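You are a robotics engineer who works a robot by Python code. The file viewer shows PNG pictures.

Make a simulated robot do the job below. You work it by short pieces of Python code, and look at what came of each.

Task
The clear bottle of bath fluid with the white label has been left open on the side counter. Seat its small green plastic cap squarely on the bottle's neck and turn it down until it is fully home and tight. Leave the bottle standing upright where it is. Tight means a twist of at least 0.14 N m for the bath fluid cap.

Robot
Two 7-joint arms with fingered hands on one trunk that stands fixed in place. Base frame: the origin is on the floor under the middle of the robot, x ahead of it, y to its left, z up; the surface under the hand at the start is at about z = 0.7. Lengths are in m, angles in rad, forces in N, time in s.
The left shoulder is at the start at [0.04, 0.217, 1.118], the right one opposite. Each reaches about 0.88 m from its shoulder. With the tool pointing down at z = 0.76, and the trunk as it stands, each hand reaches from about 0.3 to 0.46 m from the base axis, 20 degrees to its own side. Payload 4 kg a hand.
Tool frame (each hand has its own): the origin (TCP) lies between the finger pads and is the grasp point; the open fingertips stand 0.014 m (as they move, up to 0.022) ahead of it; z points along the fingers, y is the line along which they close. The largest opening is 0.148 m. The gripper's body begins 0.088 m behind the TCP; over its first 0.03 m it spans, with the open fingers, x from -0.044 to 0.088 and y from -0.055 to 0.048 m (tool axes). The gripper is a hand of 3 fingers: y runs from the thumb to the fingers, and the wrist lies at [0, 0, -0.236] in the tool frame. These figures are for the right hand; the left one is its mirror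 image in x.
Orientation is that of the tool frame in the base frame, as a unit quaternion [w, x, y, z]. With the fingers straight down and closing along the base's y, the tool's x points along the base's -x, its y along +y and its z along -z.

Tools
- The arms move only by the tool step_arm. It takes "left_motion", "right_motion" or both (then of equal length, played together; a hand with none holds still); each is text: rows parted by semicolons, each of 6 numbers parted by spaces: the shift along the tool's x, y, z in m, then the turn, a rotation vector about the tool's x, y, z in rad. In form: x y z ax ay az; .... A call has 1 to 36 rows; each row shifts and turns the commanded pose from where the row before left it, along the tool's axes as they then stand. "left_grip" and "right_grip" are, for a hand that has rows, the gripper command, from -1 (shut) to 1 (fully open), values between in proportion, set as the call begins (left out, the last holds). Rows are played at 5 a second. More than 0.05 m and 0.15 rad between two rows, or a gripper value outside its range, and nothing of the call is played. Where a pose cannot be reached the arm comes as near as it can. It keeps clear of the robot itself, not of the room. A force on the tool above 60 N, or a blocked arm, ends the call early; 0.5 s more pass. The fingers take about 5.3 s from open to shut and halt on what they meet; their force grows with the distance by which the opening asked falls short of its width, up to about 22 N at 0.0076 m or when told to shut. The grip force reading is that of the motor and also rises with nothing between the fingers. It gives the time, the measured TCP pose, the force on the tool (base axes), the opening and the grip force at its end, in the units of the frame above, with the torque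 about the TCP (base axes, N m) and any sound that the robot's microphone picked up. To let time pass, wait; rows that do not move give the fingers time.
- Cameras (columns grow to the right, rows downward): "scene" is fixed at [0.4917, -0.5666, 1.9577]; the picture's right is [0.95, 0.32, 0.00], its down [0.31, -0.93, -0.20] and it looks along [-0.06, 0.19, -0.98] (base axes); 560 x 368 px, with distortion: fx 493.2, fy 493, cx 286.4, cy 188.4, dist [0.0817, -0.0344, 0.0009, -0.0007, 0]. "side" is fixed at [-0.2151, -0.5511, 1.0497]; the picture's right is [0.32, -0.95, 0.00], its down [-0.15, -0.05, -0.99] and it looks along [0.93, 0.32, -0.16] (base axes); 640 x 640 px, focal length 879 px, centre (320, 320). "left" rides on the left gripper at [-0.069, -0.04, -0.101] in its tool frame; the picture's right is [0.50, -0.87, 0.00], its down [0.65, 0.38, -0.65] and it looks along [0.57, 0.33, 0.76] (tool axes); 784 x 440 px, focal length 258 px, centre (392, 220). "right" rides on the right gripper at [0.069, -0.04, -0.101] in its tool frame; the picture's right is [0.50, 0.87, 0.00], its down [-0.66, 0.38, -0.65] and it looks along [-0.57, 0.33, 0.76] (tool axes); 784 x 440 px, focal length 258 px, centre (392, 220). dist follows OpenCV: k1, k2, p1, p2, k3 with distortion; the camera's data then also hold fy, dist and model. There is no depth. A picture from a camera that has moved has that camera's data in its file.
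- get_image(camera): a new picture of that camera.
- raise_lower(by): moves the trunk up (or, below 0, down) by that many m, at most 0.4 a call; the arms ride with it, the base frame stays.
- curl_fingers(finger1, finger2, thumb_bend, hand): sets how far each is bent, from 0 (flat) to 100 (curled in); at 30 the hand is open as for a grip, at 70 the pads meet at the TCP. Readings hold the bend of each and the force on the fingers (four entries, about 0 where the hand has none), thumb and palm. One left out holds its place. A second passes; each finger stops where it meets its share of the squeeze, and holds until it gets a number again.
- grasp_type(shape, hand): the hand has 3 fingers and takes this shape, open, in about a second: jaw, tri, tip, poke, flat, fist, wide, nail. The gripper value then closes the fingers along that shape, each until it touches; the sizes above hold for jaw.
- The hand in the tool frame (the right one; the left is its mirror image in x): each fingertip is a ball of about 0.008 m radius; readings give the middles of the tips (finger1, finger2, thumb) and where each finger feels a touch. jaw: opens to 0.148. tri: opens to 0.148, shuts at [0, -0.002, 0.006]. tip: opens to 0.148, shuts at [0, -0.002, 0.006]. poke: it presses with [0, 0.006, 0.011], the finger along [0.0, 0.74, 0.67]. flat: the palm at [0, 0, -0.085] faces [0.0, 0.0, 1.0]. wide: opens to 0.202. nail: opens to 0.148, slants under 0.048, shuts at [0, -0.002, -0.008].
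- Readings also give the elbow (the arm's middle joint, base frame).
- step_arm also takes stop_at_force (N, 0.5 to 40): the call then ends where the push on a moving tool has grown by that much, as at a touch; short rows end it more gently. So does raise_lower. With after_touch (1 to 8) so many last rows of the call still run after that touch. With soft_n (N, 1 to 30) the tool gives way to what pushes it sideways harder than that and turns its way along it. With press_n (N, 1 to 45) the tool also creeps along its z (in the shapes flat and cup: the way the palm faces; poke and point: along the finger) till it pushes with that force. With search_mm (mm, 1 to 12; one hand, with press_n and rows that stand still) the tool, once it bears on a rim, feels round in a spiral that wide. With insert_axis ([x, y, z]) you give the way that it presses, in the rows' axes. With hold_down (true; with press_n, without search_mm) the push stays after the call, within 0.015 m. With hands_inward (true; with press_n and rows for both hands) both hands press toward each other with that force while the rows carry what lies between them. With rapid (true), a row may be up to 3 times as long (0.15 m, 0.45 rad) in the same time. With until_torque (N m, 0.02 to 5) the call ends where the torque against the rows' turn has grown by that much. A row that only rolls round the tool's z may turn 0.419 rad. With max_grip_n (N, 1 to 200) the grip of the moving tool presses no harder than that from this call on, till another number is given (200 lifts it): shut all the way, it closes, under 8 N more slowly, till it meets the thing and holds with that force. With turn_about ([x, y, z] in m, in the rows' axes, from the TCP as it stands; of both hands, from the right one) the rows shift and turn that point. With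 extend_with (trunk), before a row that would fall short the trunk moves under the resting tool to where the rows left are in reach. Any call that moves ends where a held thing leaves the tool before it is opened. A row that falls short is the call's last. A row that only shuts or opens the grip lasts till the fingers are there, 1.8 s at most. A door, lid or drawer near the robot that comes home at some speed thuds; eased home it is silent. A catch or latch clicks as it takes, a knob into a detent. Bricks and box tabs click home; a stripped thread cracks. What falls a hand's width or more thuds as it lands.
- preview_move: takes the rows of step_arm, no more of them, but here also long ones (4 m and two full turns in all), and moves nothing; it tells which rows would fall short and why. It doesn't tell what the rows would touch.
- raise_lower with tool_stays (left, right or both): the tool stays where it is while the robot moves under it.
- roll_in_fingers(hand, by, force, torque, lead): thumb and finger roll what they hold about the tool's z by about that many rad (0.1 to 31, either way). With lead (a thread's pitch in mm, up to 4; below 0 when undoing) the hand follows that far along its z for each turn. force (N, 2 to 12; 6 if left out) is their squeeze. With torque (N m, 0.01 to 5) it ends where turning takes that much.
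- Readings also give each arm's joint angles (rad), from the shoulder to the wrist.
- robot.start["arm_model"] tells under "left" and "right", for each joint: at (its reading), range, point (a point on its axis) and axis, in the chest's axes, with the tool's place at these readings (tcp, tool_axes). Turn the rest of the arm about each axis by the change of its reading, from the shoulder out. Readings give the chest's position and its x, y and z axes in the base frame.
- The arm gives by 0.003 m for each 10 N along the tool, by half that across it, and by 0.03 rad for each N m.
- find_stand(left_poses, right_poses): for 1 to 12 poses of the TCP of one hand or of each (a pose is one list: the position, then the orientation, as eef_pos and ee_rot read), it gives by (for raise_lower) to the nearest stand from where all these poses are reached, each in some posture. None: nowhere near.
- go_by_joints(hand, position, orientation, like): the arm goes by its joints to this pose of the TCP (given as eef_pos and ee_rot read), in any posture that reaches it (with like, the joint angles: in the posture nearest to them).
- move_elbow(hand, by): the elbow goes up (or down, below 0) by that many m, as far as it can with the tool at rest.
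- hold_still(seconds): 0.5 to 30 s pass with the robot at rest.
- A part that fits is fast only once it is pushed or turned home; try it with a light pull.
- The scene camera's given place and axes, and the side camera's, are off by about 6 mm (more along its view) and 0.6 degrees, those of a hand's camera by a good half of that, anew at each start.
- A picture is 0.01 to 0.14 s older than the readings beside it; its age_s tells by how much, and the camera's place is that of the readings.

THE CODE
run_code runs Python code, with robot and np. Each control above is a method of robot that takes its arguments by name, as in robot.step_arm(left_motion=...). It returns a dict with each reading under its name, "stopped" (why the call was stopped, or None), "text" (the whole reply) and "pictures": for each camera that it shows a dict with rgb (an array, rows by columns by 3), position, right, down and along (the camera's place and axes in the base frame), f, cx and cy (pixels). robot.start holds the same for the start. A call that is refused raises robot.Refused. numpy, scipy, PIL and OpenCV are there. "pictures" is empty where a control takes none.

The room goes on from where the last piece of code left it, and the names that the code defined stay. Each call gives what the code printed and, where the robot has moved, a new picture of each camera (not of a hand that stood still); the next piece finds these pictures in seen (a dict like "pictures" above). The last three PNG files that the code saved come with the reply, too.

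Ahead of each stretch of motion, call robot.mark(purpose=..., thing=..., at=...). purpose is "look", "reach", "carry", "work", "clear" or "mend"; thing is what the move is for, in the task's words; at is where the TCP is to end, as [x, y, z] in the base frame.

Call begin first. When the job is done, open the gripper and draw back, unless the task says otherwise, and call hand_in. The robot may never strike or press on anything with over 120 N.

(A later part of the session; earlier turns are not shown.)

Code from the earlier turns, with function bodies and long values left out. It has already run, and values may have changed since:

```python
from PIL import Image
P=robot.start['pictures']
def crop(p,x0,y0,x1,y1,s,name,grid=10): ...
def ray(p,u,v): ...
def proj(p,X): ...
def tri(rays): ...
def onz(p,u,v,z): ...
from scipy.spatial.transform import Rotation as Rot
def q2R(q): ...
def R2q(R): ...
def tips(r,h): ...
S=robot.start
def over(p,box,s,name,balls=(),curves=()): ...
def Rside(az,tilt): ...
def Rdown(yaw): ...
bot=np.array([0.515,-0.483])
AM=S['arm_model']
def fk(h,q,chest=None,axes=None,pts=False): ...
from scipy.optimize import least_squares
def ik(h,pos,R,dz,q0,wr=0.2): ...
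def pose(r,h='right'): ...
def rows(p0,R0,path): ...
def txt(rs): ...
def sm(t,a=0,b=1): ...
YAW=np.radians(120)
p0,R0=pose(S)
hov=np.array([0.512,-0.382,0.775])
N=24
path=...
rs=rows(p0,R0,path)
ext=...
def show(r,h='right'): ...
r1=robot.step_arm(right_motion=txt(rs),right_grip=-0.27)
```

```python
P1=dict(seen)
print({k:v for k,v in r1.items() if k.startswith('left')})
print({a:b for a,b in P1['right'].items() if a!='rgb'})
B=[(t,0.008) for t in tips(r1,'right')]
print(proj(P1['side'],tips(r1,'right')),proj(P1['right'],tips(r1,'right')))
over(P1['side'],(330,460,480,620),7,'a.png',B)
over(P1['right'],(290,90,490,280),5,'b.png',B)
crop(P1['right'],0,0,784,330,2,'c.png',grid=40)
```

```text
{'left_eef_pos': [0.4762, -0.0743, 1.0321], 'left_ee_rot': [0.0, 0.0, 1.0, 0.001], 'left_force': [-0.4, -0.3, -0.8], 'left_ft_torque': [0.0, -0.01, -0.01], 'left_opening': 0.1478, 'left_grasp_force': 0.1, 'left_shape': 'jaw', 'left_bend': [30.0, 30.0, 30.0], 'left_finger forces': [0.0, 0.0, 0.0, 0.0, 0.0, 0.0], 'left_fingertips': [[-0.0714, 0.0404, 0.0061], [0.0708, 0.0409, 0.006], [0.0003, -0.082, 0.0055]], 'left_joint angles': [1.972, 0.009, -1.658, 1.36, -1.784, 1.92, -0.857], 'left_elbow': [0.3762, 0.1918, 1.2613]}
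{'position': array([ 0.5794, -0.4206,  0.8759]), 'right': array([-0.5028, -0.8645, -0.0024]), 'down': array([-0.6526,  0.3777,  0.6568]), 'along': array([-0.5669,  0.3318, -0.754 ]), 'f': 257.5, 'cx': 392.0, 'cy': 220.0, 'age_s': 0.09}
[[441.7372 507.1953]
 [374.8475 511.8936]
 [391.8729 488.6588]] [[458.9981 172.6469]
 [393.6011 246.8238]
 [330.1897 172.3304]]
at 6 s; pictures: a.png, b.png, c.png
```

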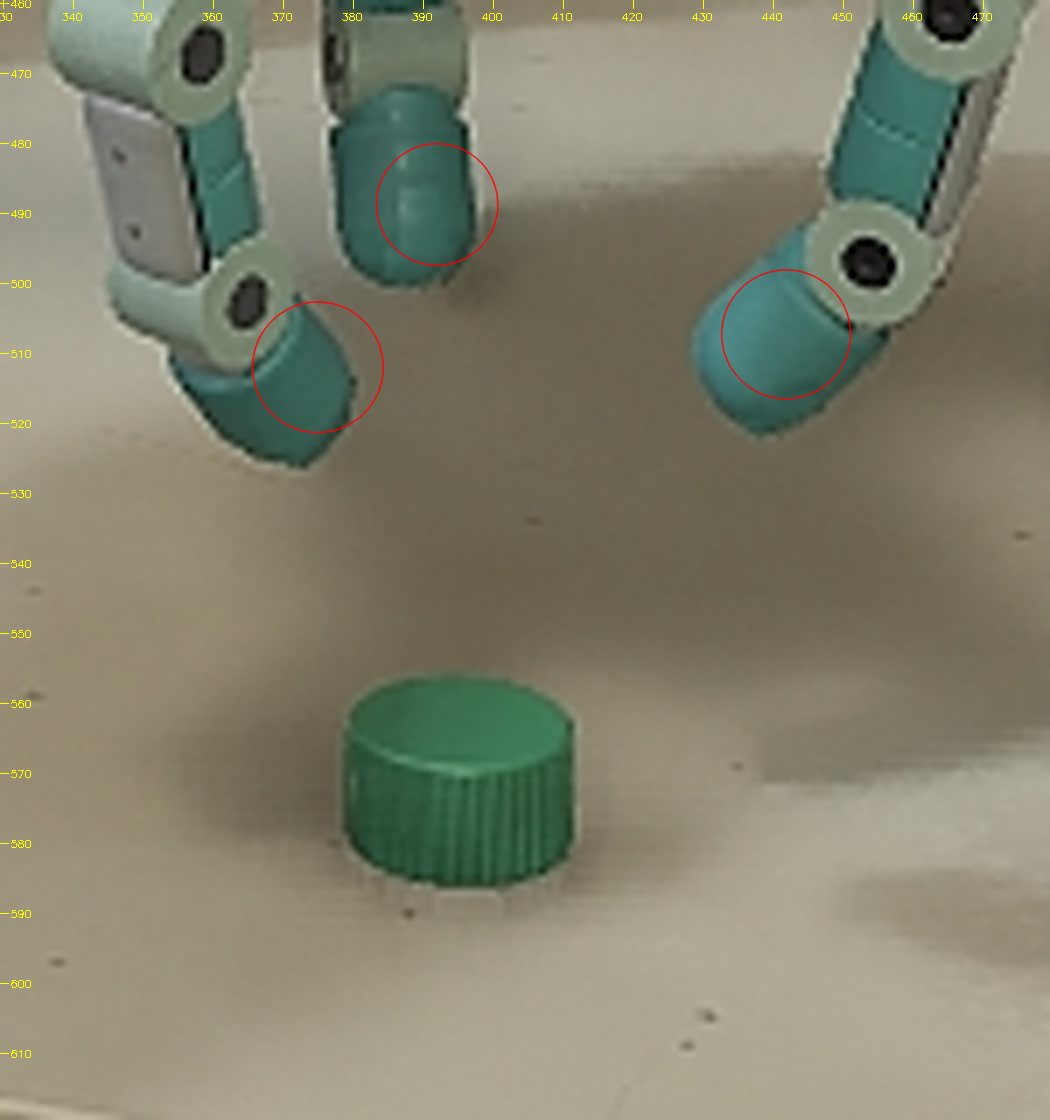

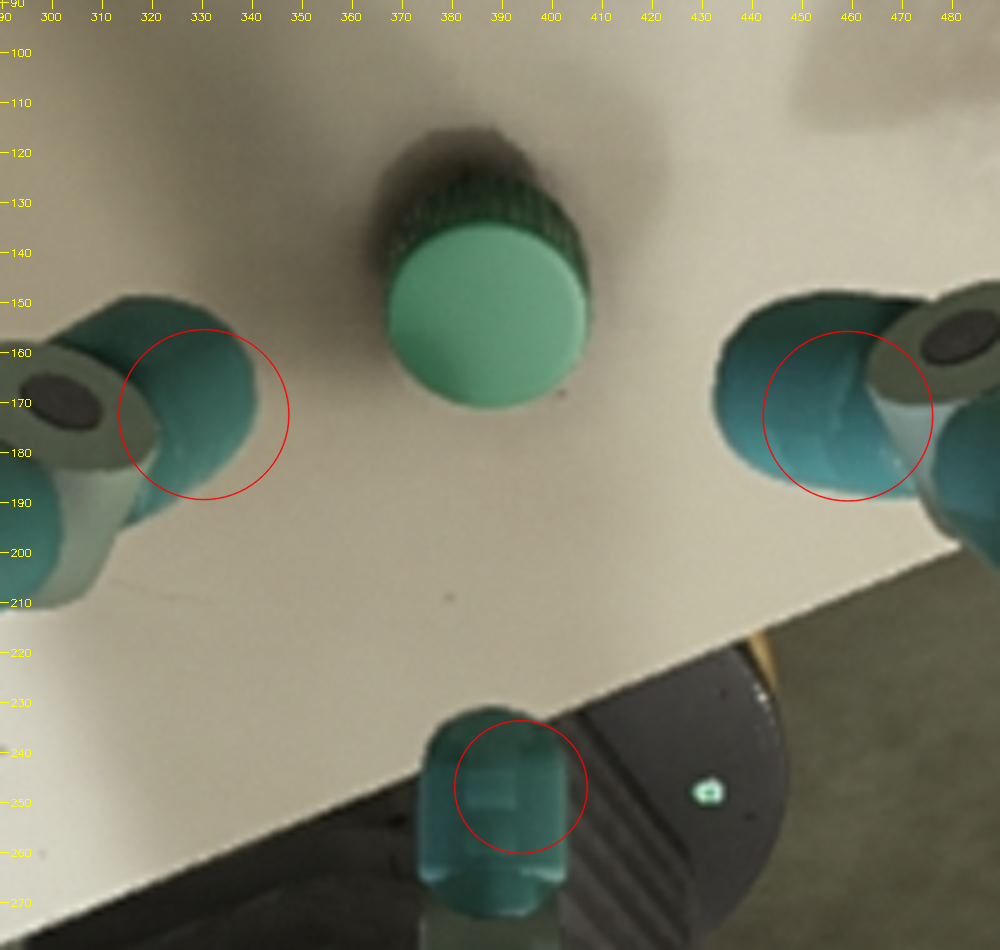

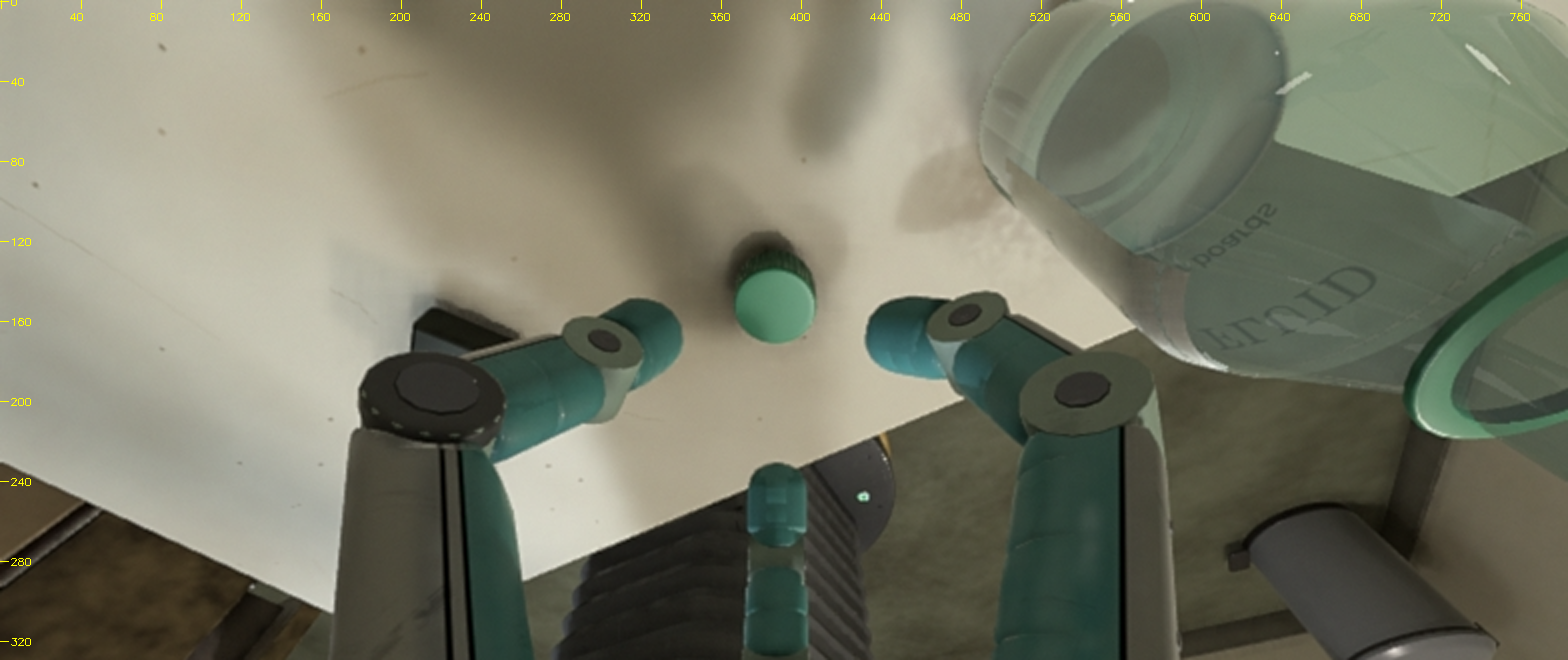

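```python
from scipy import ndimage as ndi
def dots(p,s=1.0,th=4,z=0.695):
    g=p['rgb'].astype(float).mean(2)
    d=ndi.median_filter(g,9)-ndi.gaussian_filter(g,s*0.7)
    m=(d==ndi.maximum_filter(d,5))&(d>th)
    out=[]
    for y,x in zip(*np.nonzero(m)):
        if min(x,y)<6 or y>g.shape[0]-7 or x>g.shape[1]-7: continue
        w=g[y-4:y+5,x-4:x+5]; b=np.r_[w[0],w[-1],w[:,0],w[:,-1]]
        if b.std()>5 or b.mean()<80: continue
        e=np.clip(d[y-2:y+3,x-2:x+3]-d[y,x]*.3,0,None);cy,cx=ndi.center_of_mass(e)
        X=onz(p,x-2+cx,y-2+cy,z)
        if .42<X[0]<.72 and -.62<X[1]<-.05: out.append((x-2+cx,y-2+cy,d[y,x],X[0],X[1]))
    return np.array(out)
Ds=dots(P['side']);D0=dots(P['right'],th=3);D1=dots(P1['right'])
print(len(Ds),len(D0),len(D1))
for d in Ds:
    a=np.linalg.norm(D0[:,3:]-d[3:],axis=1);b=np.linalg.norm(D1[:,3:]-d[3:],axis=1)
    print(d.round(3), (D0[a.argmin(),:3].round(1),(D0[a.argmin(),3:]-d[3:]).round(4)) if a.min()<.014 else None,(D1[b.argmin(),:3].round(1),(D1[b.argmin(),3:]-d[3:]).round(4)) if b.min()<.016 else None)
```

```text
67 36 62
[267.005 481.      8.391   0.72   -0.166] None None
[219.065 482.931   7.078   0.695  -0.114] None None
[189.092 490.121   7.098   0.661  -0.092] None None
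[250.046 495.854   7.173   0.667  -0.166] None (array([  5.6, 102.6,   7.3]), array([-0.0039, -0.0032]))
[262.096 497.993  17.157   0.665  -0.182] None (array([17.3, 92. , 32.4]), array([-0.0034, -0.0031]))
[352.739 500.731   4.977   0.69   -0.282] None None
[245.945 500.846   6.07    0.651  -0.168] None (array([ 28.9, 117.1,   4.4]), array([ 0.0005, -0.0024]))
[303.082 508.      9.775   0.651  -0.236] (array([433.9, 213.9,   3.3]), array([-0.0013, -0.0065])) (array([80.4, 65.5, 19.8]), array([-0.0032, -0.0023]))
[327.481 508.      9.259   0.66   -0.262] None (array([80.6, 23.3, 34.3]), array([-0.0023, -0.0016]))
[212.503 509.     10.672   0.616  -0.144] None (array([ 80.6, 174.1,  16.3]), array([-0.0039, -0.0041]))
[154.485 520.     16.966   0.568  -0.099] (array([499.9, 212. ,   5.8]), array([-0.0021, -0.0092])) (array([119.4, 231.1,  14. ]), array([-0.004 , -0.0054]))
[363.254 522.794   4.39    0.632  -0.311] (array([413.6, 195.3,   3.4]), array([-0.0036, -0.0052])) (array([180.4,  24.7,  17.9]), array([-0.0028, -0.0006]))
[130.803 529.23    4.826   0.538  -0.089] None (array([146.8, 252.6,   5.8]), array([-0.0044, -0.0066]))
[133.441 530.      8.917   0.537  -0.092] None (array([146.8, 252.6,   5.8]), array([-0.0035, -0.003 ]))
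[208.589 530.     11.617   0.562  -0.165] (array([481.1, 199.1,   4.2]), array([-0.0026, -0.0093])) (array([164.9, 209.3,  23.5]), array([-0.0046, -0.0049]))
[173.749 531.008  17.544   0.548  -0.133] (array([495.9, 200.7,   4.4]), array([-0.0025, -0.0088])) (array([159.9, 231.7,  17.6]), array([-0.0043, -0.0052]))
[405.942 533.988   8.26    0.617  -0.36 ] None None
[475.547 536.     12.237   0.635  -0.428] None None
[334.267 544.      7.516   0.57   -0.299] None (array([256.6, 129. ,  11. ]), array([-0.0036, -0.0021]))
[219.47  547.661   5.176   0.525  -0.195] None None
[581.877 548.031   6.241   0.639  -0.531] None None
[609.838 553.      4.486   0.635  -0.557] None None
[621.846 554.      4.234   0.637  -0.568] None None
[631.507 555.      4.864   0.637  -0.577] None None
[ 77.02  556.      7.131   0.464  -0.074] None None
[ 70.12  557.046  14.344   0.459  -0.069] None None
[104.102 556.995   6.111   0.47   -0.1  ] (array([533. , 182.1,   3.2]), array([-0.0026, -0.0078])) None
[ 91.069 558.464   4.932   0.463  -0.09 ] None None
[220.009 559.074   4.15    0.501  -0.207] None None
[334.25  558.926  13.608   0.537  -0.309] (array([438. , 163.9,   4.5]), array([-0.0013, -0.0063])) None
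[214.638 560.088   4.023   0.498  -0.203] None None
[ 89.758 561.     11.889   0.458  -0.092] None None
[202.099 562.743   5.031   0.489  -0.194] None None
[195.723 564.252   5.46    0.484  -0.19 ] None None
[193.262 564.866   5.311   0.482  -0.188] None None
[188.269 566.      5.726   0.478  -0.185] None None
[183.844 567.      4.293   0.475  -0.182] None None
[237.753 567.04   26.266   0.491  -0.23 ] (array([481.7, 163.2,   7.4]), array([-0.002 , -0.0078])) (array([273.7, 232.5,  18.7]), array([-0.0036, -0.0033]))
[179.293 568.      4.597   0.471  -0.179] None None
[110.106 569.     13.792   0.449  -0.12 ] None None
[434.693 568.987  10.085   0.546  -0.404] None None
[203.75  574.062  15.375   0.467  -0.206] (array([498.1, 159.1,   3.1]), array([-0.0022, -0.0085])) (array([275.7, 254.2,   9.1]), array([-0.0037, -0.0042]))
[237.693 575.     30.319   0.475  -0.237] (array([484.5, 156. ,   5.9]), array([-0.0017, -0.0074])) (array([289.9, 239.6,  18. ]), array([-0.0034, -0.003 ]))
[297.809 574.961   4.443   0.493  -0.288] None (array([323.8, 209.1,   4.3]), array([-0.0079, -0.0059]))
[301.739 578.52    5.489   0.488  -0.294] None (array([323.8, 209.1,   4.3]), array([-0.0022, -0.0001]))
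[533.66  581.229   5.125   0.55   -0.493] None None
[525.062 582.      5.556   0.545  -0.486] None (array([510.2,  16.5,   6.9]), array([-0.0061,  0.0138]))
[498.19  584.185   8.605   0.533  -0.464] None (array([490.7,  49.5,   5.9]), array([-0.0037,  0.0052]))
[207.9   585.695  13.597   0.447  -0.22 ] (array([500.5, 148.7,   3.3]), array([-0.0014, -0.007 ])) (array([298. , 260.3,   7.5]), array([-0.003 , -0.0037]))
[521.139 587.275   4.826   0.534  -0.484] None (array([510.2,  16.5,   6.9]), array([0.0056, 0.0116]))
[557.901 591.969  14.993   0.535  -0.515] None None
[337.821 597.015  14.622   0.464  -0.336] (array([449.9, 127.2,   5.6]), array([-0.0021, -0.0065])) (array([379.4, 209. ,  10. ]), array([-0.0036, -0.0018]))
[559.02  600.815   7.491   0.518  -0.517] None None
[483.236 610.098   4.764   0.481  -0.458] (array([388. , 106.2,   4. ]), array([ 0.0061, -0.004 ])) (array([513.5, 127.4,   6.2]), array([-0.0054, -0.001 ]))
[571.113 612.959   7.73    0.499  -0.528] None None
[537.36  614.452  17.806   0.488  -0.502] (array([365.9,  92.6,   8.3]), array([-0.0013, -0.0047])) None
[417.218 618.835   4.466   0.448  -0.409] None None
[568.551 619.987  11.657   0.487  -0.527] (array([353. ,  84. ,   6.1]), array([-0.0013, -0.0046])) (array([631.9,  68.9,   5. ]), array([-0.0105, -0.0039]))
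[452.737 624.344   4.045   0.449  -0.438] None None
[510.137 626.124   6.502   0.461  -0.483] (array([382.1,  82.9,   4.1]), array([-0.0018, -0.0065])) (array([564.4, 131.1,   4. ]), array([-0.0065, -0.0073]))
[512.502 626.773   4.923   0.46   -0.485] (array([382.1,  82.9,   4.1]), array([-0.0014, -0.0046])) (array([564.4, 131.1,   4. ]), array([-0.006 , -0.0053]))
[565.994 626.919   8.673   0.474  -0.526] (array([356.9,  77.1,   4.6]), array([-0.0018, -0.0046])) (array([628.2,  75.8,   5.5]), array([-0.0014, -0.0033]))
[519.168 629.224   6.209   0.458  -0.49 ] (array([382.1,  82.9,   4.1]), array([0.0009, 0.0009])) (array([564.4, 131.1,   4. ]), array([-0.0037,  0.0002]))
[522.166 630.21    6.582   0.457  -0.493] (array([380.1,  80.2,   4.6]), array([-0.0002, -0.0017])) (array([564.4, 131.1,   4. ]), array([-0.0029,  0.0026]))
[564.338 630.59    8.896   0.468  -0.525] (array([358.6,  74.4,   4.1]), array([-0.0002, -0.0048])) (array([621.9,  85. ,   5. ]), array([ 0.001 , -0.0008]))
[527.887 632.066   5.499   0.456  -0.497] (array([380.1,  80.2,   4.6]), array([0.0013, 0.003 ])) (array([583.7, 124.1,   5. ]), array([-0.0028, -0.0051]))
[530.983 633.096   4.872   0.455  -0.5  ] (array([380.1,  80.2,   4.6]), array([0.0022, 0.0055])) (array([583.7, 124.1,   5. ]), array([-0.0019, -0.0026]))
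at 6 s; pictures: none, as the robot has not moved
```

```python
def near(D,u):
    k=np.linalg.norm(D[:,:2]-u,axis=1).argmin(); assert np.linalg.norm(D[k,:2]-u)<1.5; return tuple(D[k,:2])
M=[((250,496),None,(5.6,102.6)),((262,498),None,(17.3,92)),((303,508),(433.9,213.9),(80.4,65.5)),((327.5,508),None,(80.6,23.3)),((212.5,509),None,(80.6,174)),
((154.5,520),(500,212),(119.4,231)),((363.3,522.8),(413.6,195.3),(180.4,24.7)),((208.6,530),(481,199),(165,209.3)),((173.7,531),(496,200.7),(160,231.7)),((334.3,544),None,(256.6,129)),
((334.2,559),(438,164),None),((237.7,567),(481.7,163.2),(273.7,232.5)),((203.7,574),(498,159),(275.7,254.2)),((237.7,575),(484.5,156),(290,239.6)),((208,585.7),(500.5,148.7),(298,260.3)),((337.8,597),(450,127.2),(379.4,209)),((537.4,614.5),(366,92.6),None)]
LM=[]
for a,b,c in M:
    o={'side':near(Ds,a)}
    if b:o['r0']=near(D0,b)
    if c:o['r1']=near(D1,c)
    LM.append(o)
LM+=[dict(side=(434.7,569),r0=(397,146),r1=(401.5,79.2)),dict(side=(388,590),r0=(427,132.5),r1=(401.8,168.2)),dict(side=(557.9,592),r0=(348,113)),dict(side=(475.5,536),r0=(362.3,165))]
LM[-3].pop('r0')
V={'side':P['side'],'r0':P['right'],'r1':P1['right']}
def adj(p,d):
    C=np.c_[p['right'],p['down'],p['along']];U,_,W=np.linalg.svd(C);C=U@W
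    q=dict(p);q['position']=p['position']+C@d[:3];C=C@Rot.from_rotvec(d[3:]).as_matrix()
    q['right'],q['down'],q['along']=C.T;return q
FP={'cap':dict(side=(395.4,563),r0=(418.8,142.3),r1=(387.2,152.7)),'ring':dict(side=(520.2,446.8),r0=(363.6,145.6)),'washer':dict(side=(119.7,542),r0=(521.6,193.7))}
t0r,t0l,t1=tips(S,'right'),tips(S,'left'),tips(r1,'right')
KN=[('side',t0r[0],(454.8,149.5),(1,2)),('side',t0r[1],(486.7,156.5),(1,2)),('side',t0l[0],(70.7,204.5),(1,2)),('side',t0l[2],(145,207.8),(1,2)),
('side',t1[0],(438.3,509.7),(1,1.5)),('side',t1[1],(370,514.5),(1,1.5)),('side',t1[2],(387.6,490.5),(.7,1.5)),
('r1',t1[0],(453,168),(2,2.5)),('r1',t1[1],(388.2,246.5),(1,2.5)),('r1',t1[2],(321.5,168.5),(2,2.5)),('r0',t0r[1],(388.7,289),(1,2.5))]
def unpack(x):
    names=[k for k in V if k!='side'];i=12;C={'side':adj(V['side'],x[:6])}
    for k in names: C[k]=adj(V[k],x[6:12]+x[i:i+6]);i+=6
    n=i;zt=x[i];i+=1
    L=np.c_[x[i:i+2*len(LM)].reshape(-1,2),np.full(len(LM),zt)];i+=2*len(LM)
    return C,n,zt,L,dict(zip(FP,x[i:].reshape(-1,3)))
def res(x):
    C,n,zt,L,F=unpack(x)
    r=[x[:6]/[.004,.004,.008,.007,.007,.007],x[6:12]/[.0025,.0025,.004,.004,.004,.004],x[12:n]/np.tile([.0004]*3+[.0015]*3,(n-12)//6)]
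    for X,o in list(zip(L,LM))+[(F[k],FP[k]) for k in FP]:
        for c,u in o.items(): r.append((proj(C[c],X)[0]-u)/0.35)
    for c,X,u,s in KN: r.append((proj(C[c],X)[0]-u)/s)
    return np.concatenate(r)
def solve():
    x0=np.r_[np.zeros(12+6*(len(V)-1)),0.695,np.concatenate([onz(V[list(o)[0]],*o[list(o)[0]],.695)[:2] for o in LM]),np.concatenate([tri([ray(V[c],*u) for c,u in o.items()])[0] for o in FP.values()])]
    s=least_squares(res,x0,x_scale=1e-3,loss='soft_l1',f_scale=2)
    sd=np.sqrt(np.diag(np.linalg.inv(s.jac.T@s.jac)))
    C,n,zt,L,F=unpack(s.x);print(s.x[:n].reshape(-1,6),'table',zt,F,'rms',np.sqrt((s.fun**2).mean()),np.abs(s.fun).max(),sd[-3*len(FP):])
    return s.x,C,zt,F
xs,C,zt,F=solve()
def circ(c,r,z=None):
    a=np.linspace(0,2*np.pi,60);return np.c_[c[0]+r*np.cos(a),c[1]+r*np.sin(a),np.full(60,c[2] if z is None else z)]
cv=[circ(F['cap'],.0146),circ(F['cap'],.0146,zt),circ(F['ring'],.0146),circ(F['ring'],.0117,F['ring'][2]+.0165),circ(F['ring'],.027,zt)]
over(C['side'],(360,410,570,620),5,'a.png',curves=cv)
over(C['r1'],(330,0,784,300),3,'b.png',curves=cv)
```

```text
[[ 0.0003  0.0012  0.0039  0.0029  0.0044 -0.0026]
 [ 0.0035  0.0006 -0.0035 -0.0039 -0.003  -0.0006]
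 [-0.0001 -0.0001  0.      0.0006  0.0005 -0.0004]
 [ 0.0002  0.0001 -0.     -0.0011 -0.0009  0.0003]] table 0.7000642610270668 {'cap': array([ 0.51  , -0.3795,  0.7151]), 'ring': array([ 0.5136, -0.4833,  0.8314]), 'washer': array([ 0.4998, -0.1056,  0.701 ])} rms 2.2577672766283876 25.567023700084032 [0.0005 0.0004 0.0007 0.0008 0.0004 0.0007 0.0013 0.001  0.0009]
at 6 s; pictures: a.png, b.png
```

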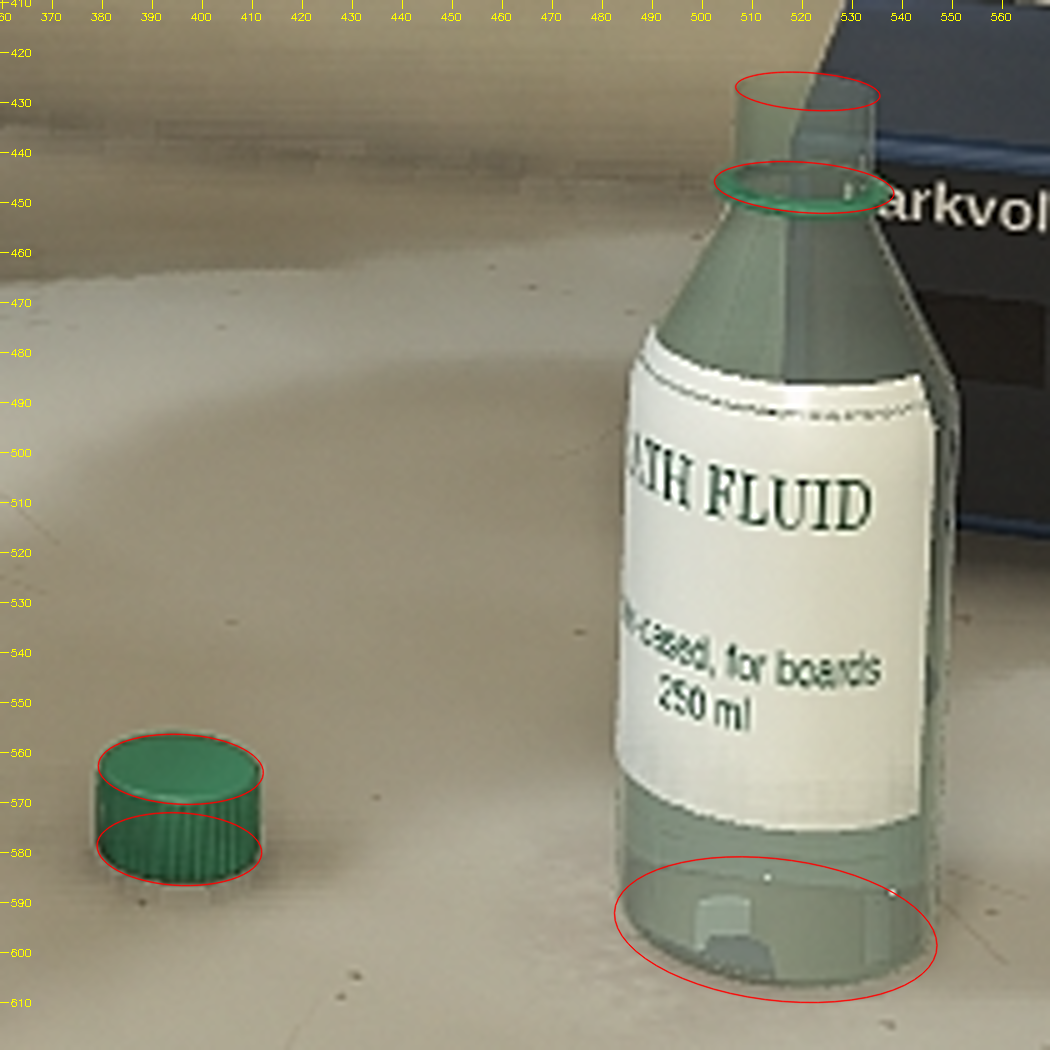

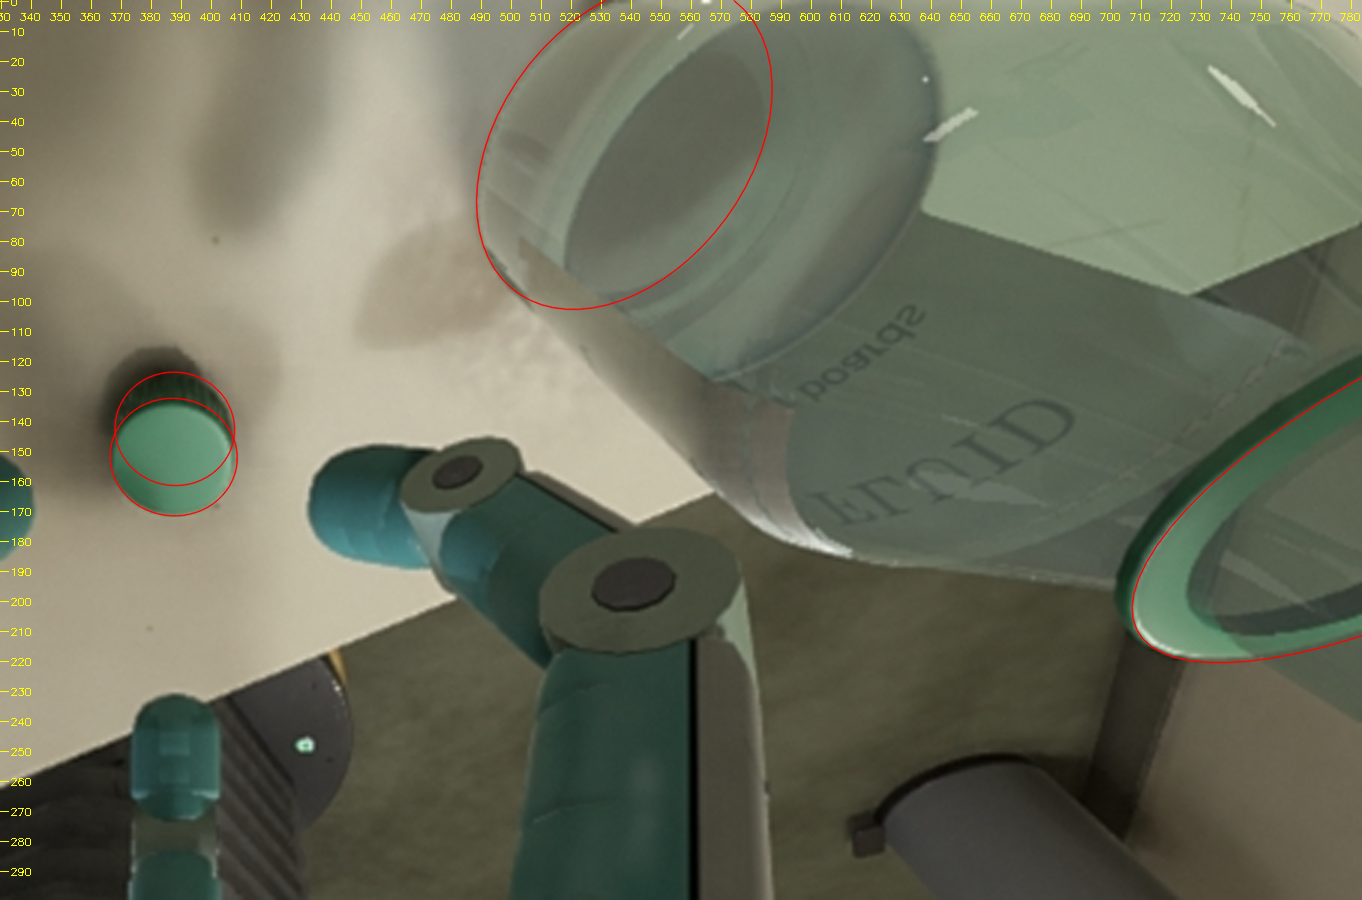

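```python
C,n,zt,L,F=unpack(xs)
for X,o in zip(L,LM):
    e={c:(proj(C[c],X)[0]-u).round(1) for c,u in o.items()}
    if max(np.abs(v).max() for v in e.values())>1: print(o,e)
g=robot.get_image(camera='left');Image.fromarray(g['pictures']['left']['rgb']).save('a.png')
crop(P1['scene'],250,0,430,150,6,'b.png')
crop(P1['side'],0,0,260,230,4,'c.png')
```

```text
{'side': (475.5, 536), 'r0': (362.3, 165)} {'side': array([0.4, 0.5]), 'r0': array([4.1, 8.9])}
at 6 s; pictures: a.png, b.png, c.png
```

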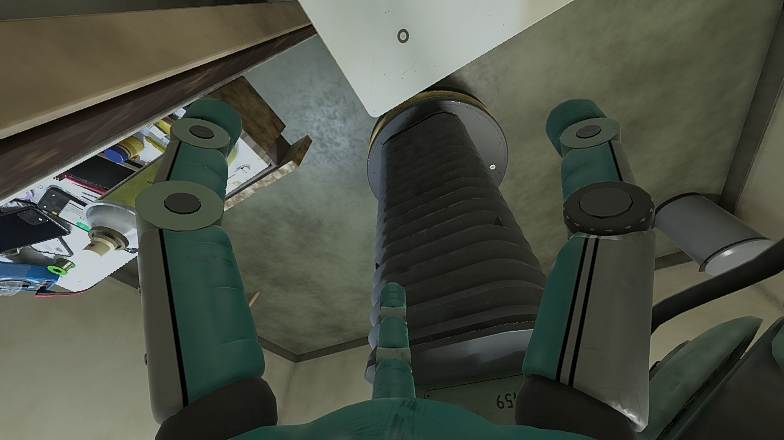

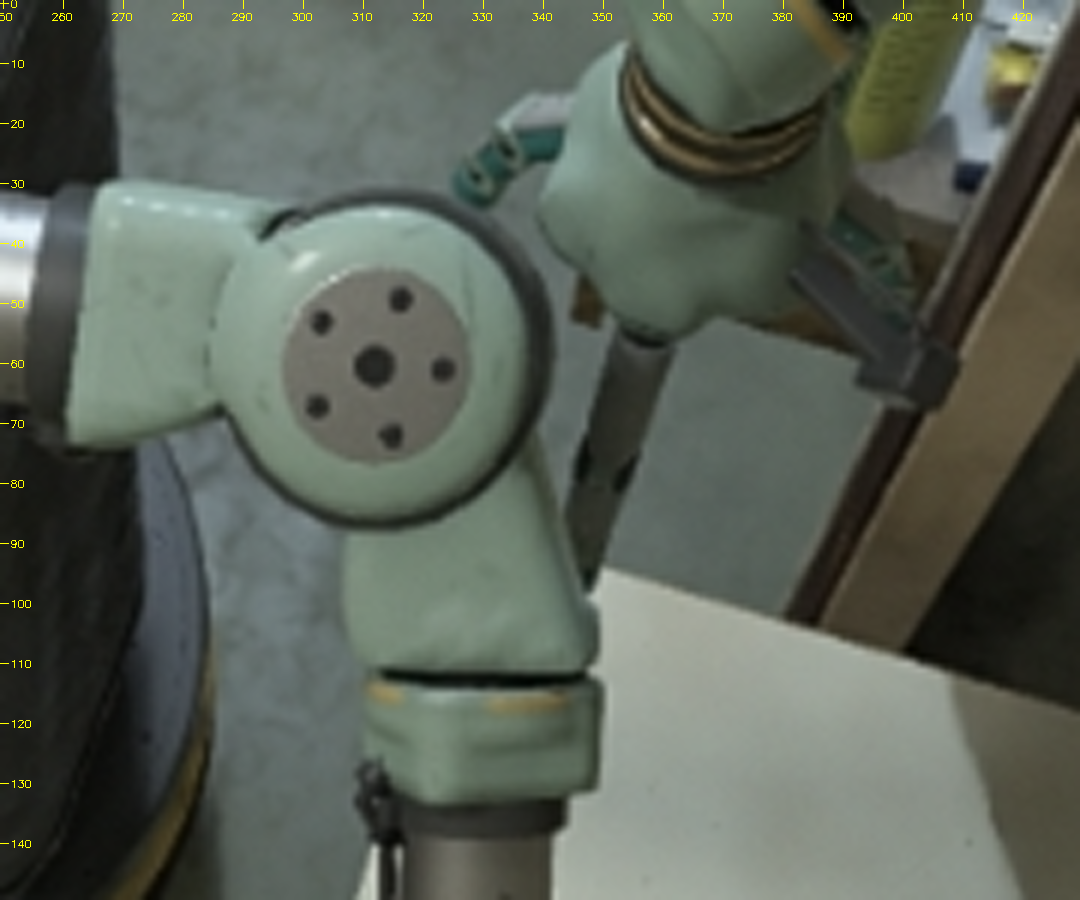

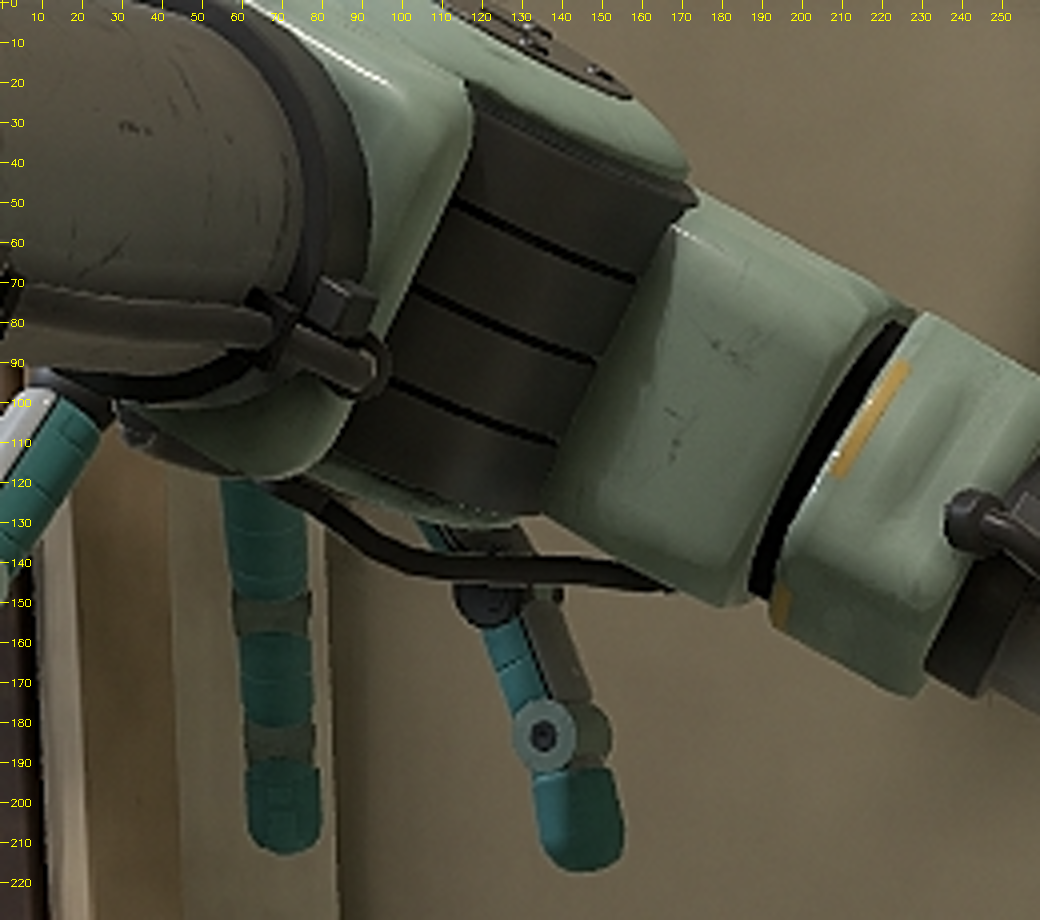

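```python
LM.pop();xs,C,zt,F=solve()
print('can',tri([ray(P['left'],100,243),ray(P['right'],678,350)]))
p0,R0=pose(r1)
tg=np.array([F['cap'][0],F['cap'][1],0.7165])
N=12
ts=np.arange(1,N+1)/N
def line(p0,R0,p1,R1,N,ease=True):
    w=Rot.from_matrix(R0.T@R1).as_rotvec()
    ss=[sm(t) if ease else t for t in np.arange(1,N+1)/N]
    return [(p0+(p1-p0)*s,R0@Rot.from_rotvec(w*s).as_matrix()) for s in ss]
pl,Rl=pose(r1,'left')
robot.mark(purpose='reach',thing='green plastic cap',at=tg.tolist())
r2=robot.step_arm(right_motion=txt(rows(p0,R0,line(p0,R0,tg,Rdown(YAW),N,False))),left_motion=txt(rows(pl,Rl,line(pl,Rl,pl+[0,0.04,0],Rl,N,False))),stop_at_force=5)
show(r2);print(r2['left_force'],r2['left_eef_pos'])
P2={c:robot.get_image(camera=c)['pictures'][c] for c in('side','right')}
B=[(t,0.008) for t in tips(r2,'right')]
cv=[circ(F['cap'],.0144),circ(F['cap'],.0144,zt)]
over(adj(P2['side'],xs[:6]),(330,500,480,620),7,'a.png',B,cv)
over(adj(P2['right'],xs[6:12]),(290,110,490,280),5,'b.png',B,cv)
```

```text
[[ 0.0006  0.0019  0.0041  0.0038  0.004  -0.0027]
 [ 0.0036  0.0009 -0.0037 -0.003  -0.0035  0.0003]
 [-0.0001 -0.0001 -0.      0.0005  0.0004  0.    ]
 [ 0.0002  0.0001 -0.     -0.0009 -0.0008  0.    ]] table 0.7001258602436974 {'cap': array([ 0.51  , -0.3795,  0.7152]), 'ring': array([ 0.5136, -0.4833,  0.8314]), 'washer': array([ 0.5001, -0.1055,  0.701 ])} rms 0.5323286110495311 2.00040503944235 [0.0005 0.0004 0.0007 0.0008 0.0004 0.0007 0.0013 0.001  0.0009]
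can (array([0.5302, 0.2182, 0.9619]), [np.float64(0.001), np.float64(0.001)])
time_s: 9.8
right_eef_pos: [0.5107, -0.3795, 0.718]
right_ee_rot: [0.001, 0.867, -0.498, 0.001]
right_force: [-0.4, -0.6, 0.1]
right_ft_torque: [-0.02, 0.0, 0.02]
right_opening: 0.0535
right_grasp_force: 0.1
right_shape: jaw
right_bend: [56.0, 56.0, 56.0]
right_finger forces: [0.0, 0.1, 0.0, 0.0, 0.0, 0.1]
right_fingertips: [[0.0296, 0.0175, 0.0056], [-0.0301, 0.0167, 0.006], [-0.0006, -0.0351, 0.0056]]
right_joint angles: [1.576, -0.213, 2.138, 1.478, 1.187, 1.178, -2.098]
right_elbow: [0.4006, -0.1646, 1.1028]
left joints allow a turn about the tool's z of: [2.094, -4.363]
right joints allow a turn about the tool's z of: [5.236, -1.047]
trunk travel left (down, up): [-0.288, 0.218]
chest position: [0.0048, -0.0011, 1.116]
chest axes: [[1.0, 0.0, -0.0051], [0.0, 1.0, 0.0007], [0.0051, -0.0007, 1.0]]
[-0.4, 0.1, -0.5] [0.4743, -0.0341, 1.0331]
at 10 s; pictures: scene, right, left, side, a.png, b.png
```

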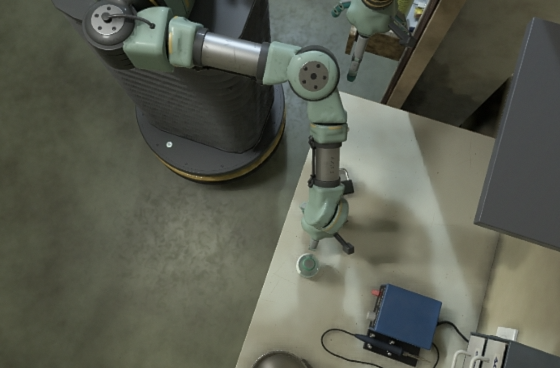

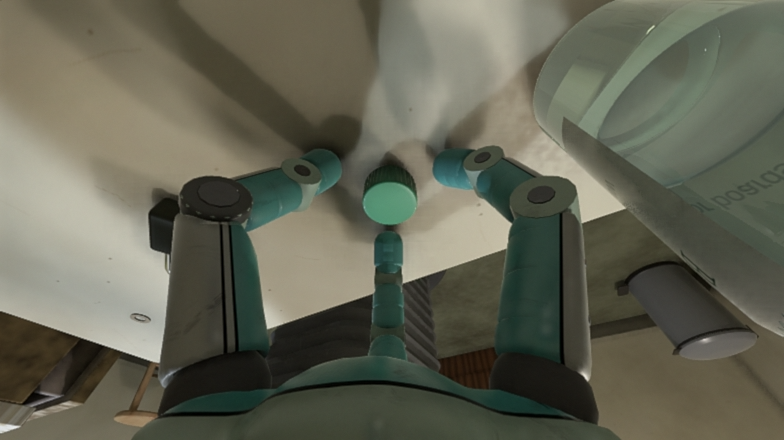

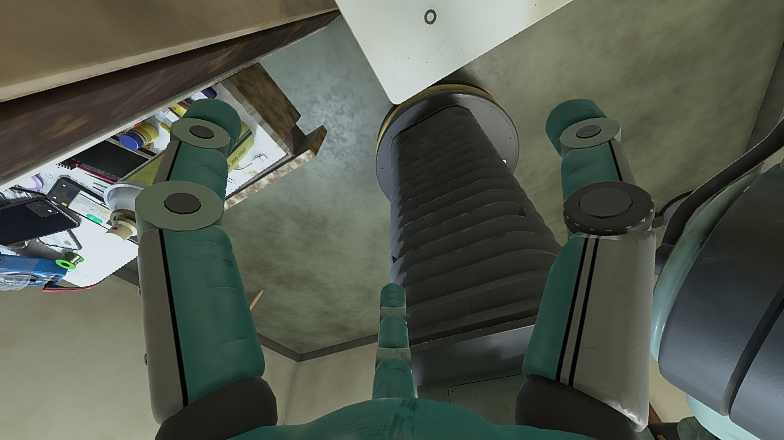

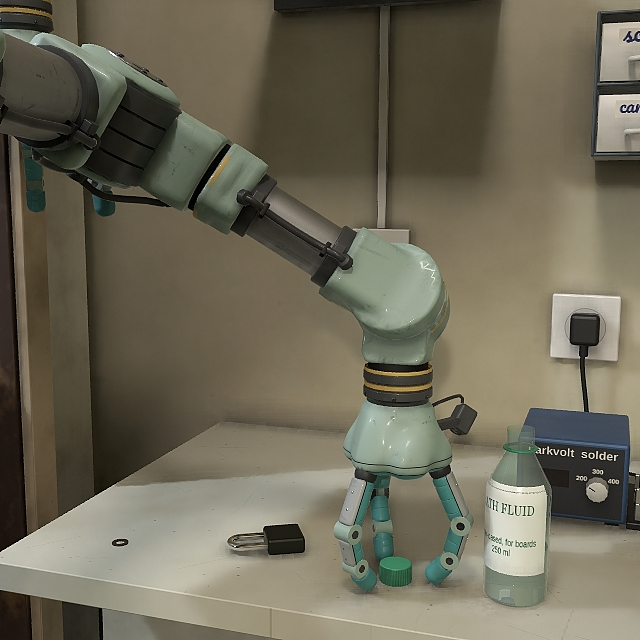

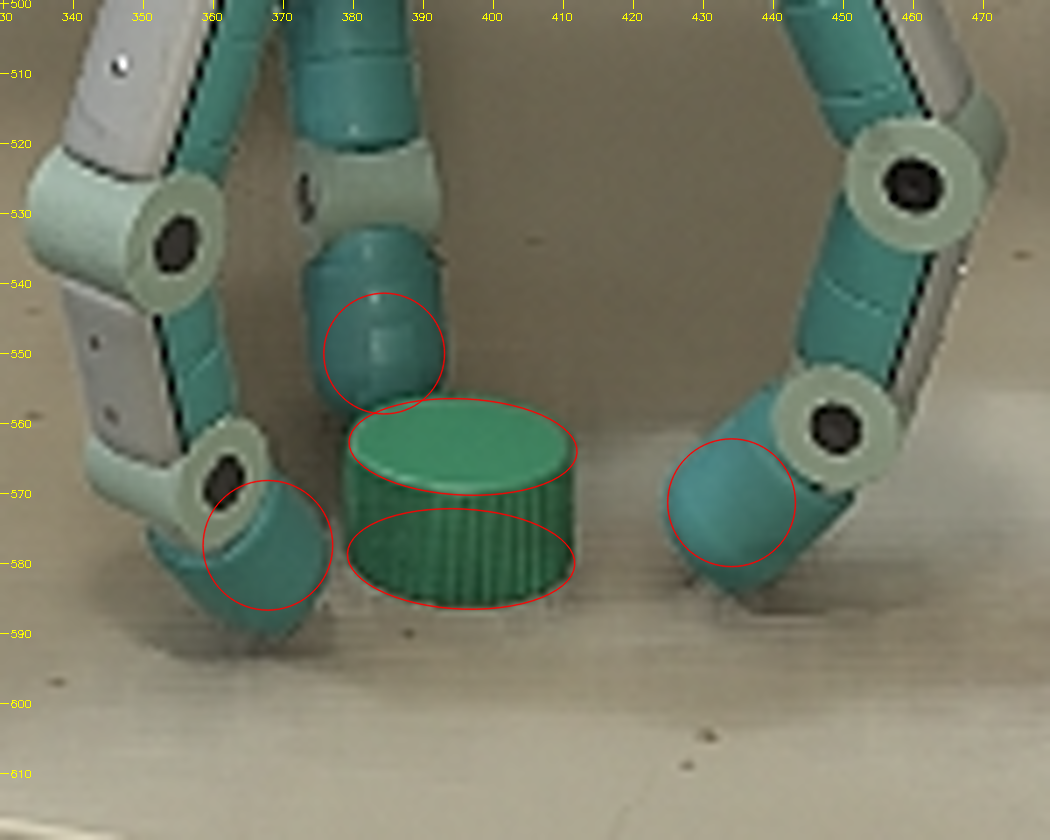

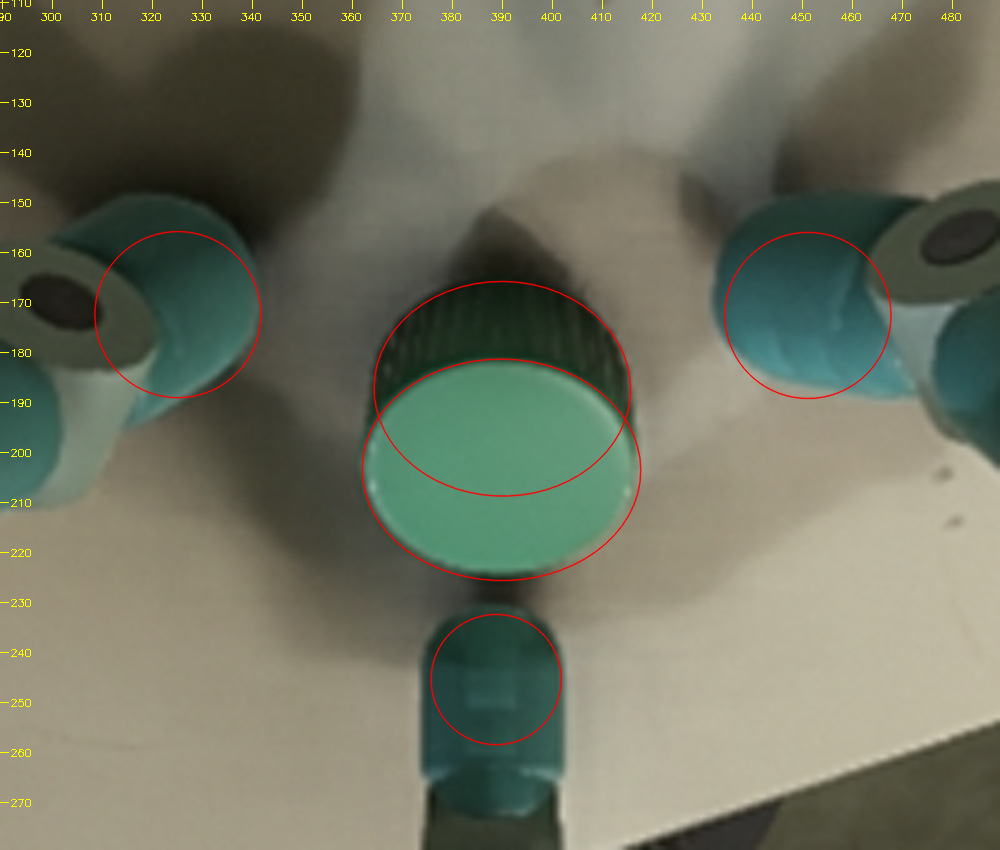

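```python
Z='0 0 0 0 0 0'
r3=robot.step_arm(right_motion='; '.join(['0 0 0.001 0 0 0','0 0 0.0009 0 0 0']+[Z]*7),right_grip=-1)
show(r3)
def pics(cs=('side','right')): return {c:robot.get_image(camera=c)['pictures'][c] for c in cs}
P3=pics()
B=[(t,0.008) for t in tips(r3,'right')]
over(adj(P3['side'],xs[:6]),(330,500,480,620),7,'a.png',B,cv)
over(adj(P3['right'],xs[6:12]),(290,110,490,280),5,'b.png',B,cv)
```

```text
time_s: 11.8
right_eef_pos: [0.5105, -0.3818, 0.717]
right_ee_rot: [0.001, 0.867, -0.498, 0.001]
right_force: [-0.2, -0.8, -0.2]
right_mean force: [-0.04, 0.14, 0.13]
right_ft_torque: [0.03, -0.01, 0.03]
right_opening: 0.0241
right_grasp_force: 22.0
right_shape: jaw
right_bend: [65.0, 63.0, 64.0]
right_finger forces: [19.5, 21.1, 0.0, 0.0, 20.6, 0.0]
right_fingertips: [[0.0173, 0.0095, 0.0044], [-0.0182, 0.0111, 0.0047], [-0.0007, -0.0157, 0.0045]]
right_touch: [[0.0119, 0.008, 0.0046], [-0.014, 0.0081, 0.0047], [-0.0001, -0.012, 0.0054]]
right_joint angles: [1.573, -0.209, 2.138, 1.473, 1.189, 1.176, -2.096]
right_elbow: [0.4046, -0.1629, 1.1009]
right joints allow a turn about the tool's z of: [5.236, -1.047]
trunk travel left (down, up): [-0.288, 0.218]
chest position: [0.0048, -0.0011, 1.116]
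chest axes: [[1.0, 0.0, -0.0051], [0.0, 1.0, 0.0007], [0.0051, -0.0007, 1.0]]
at 12 s; pictures: scene, right, side, a.png, b.png
```

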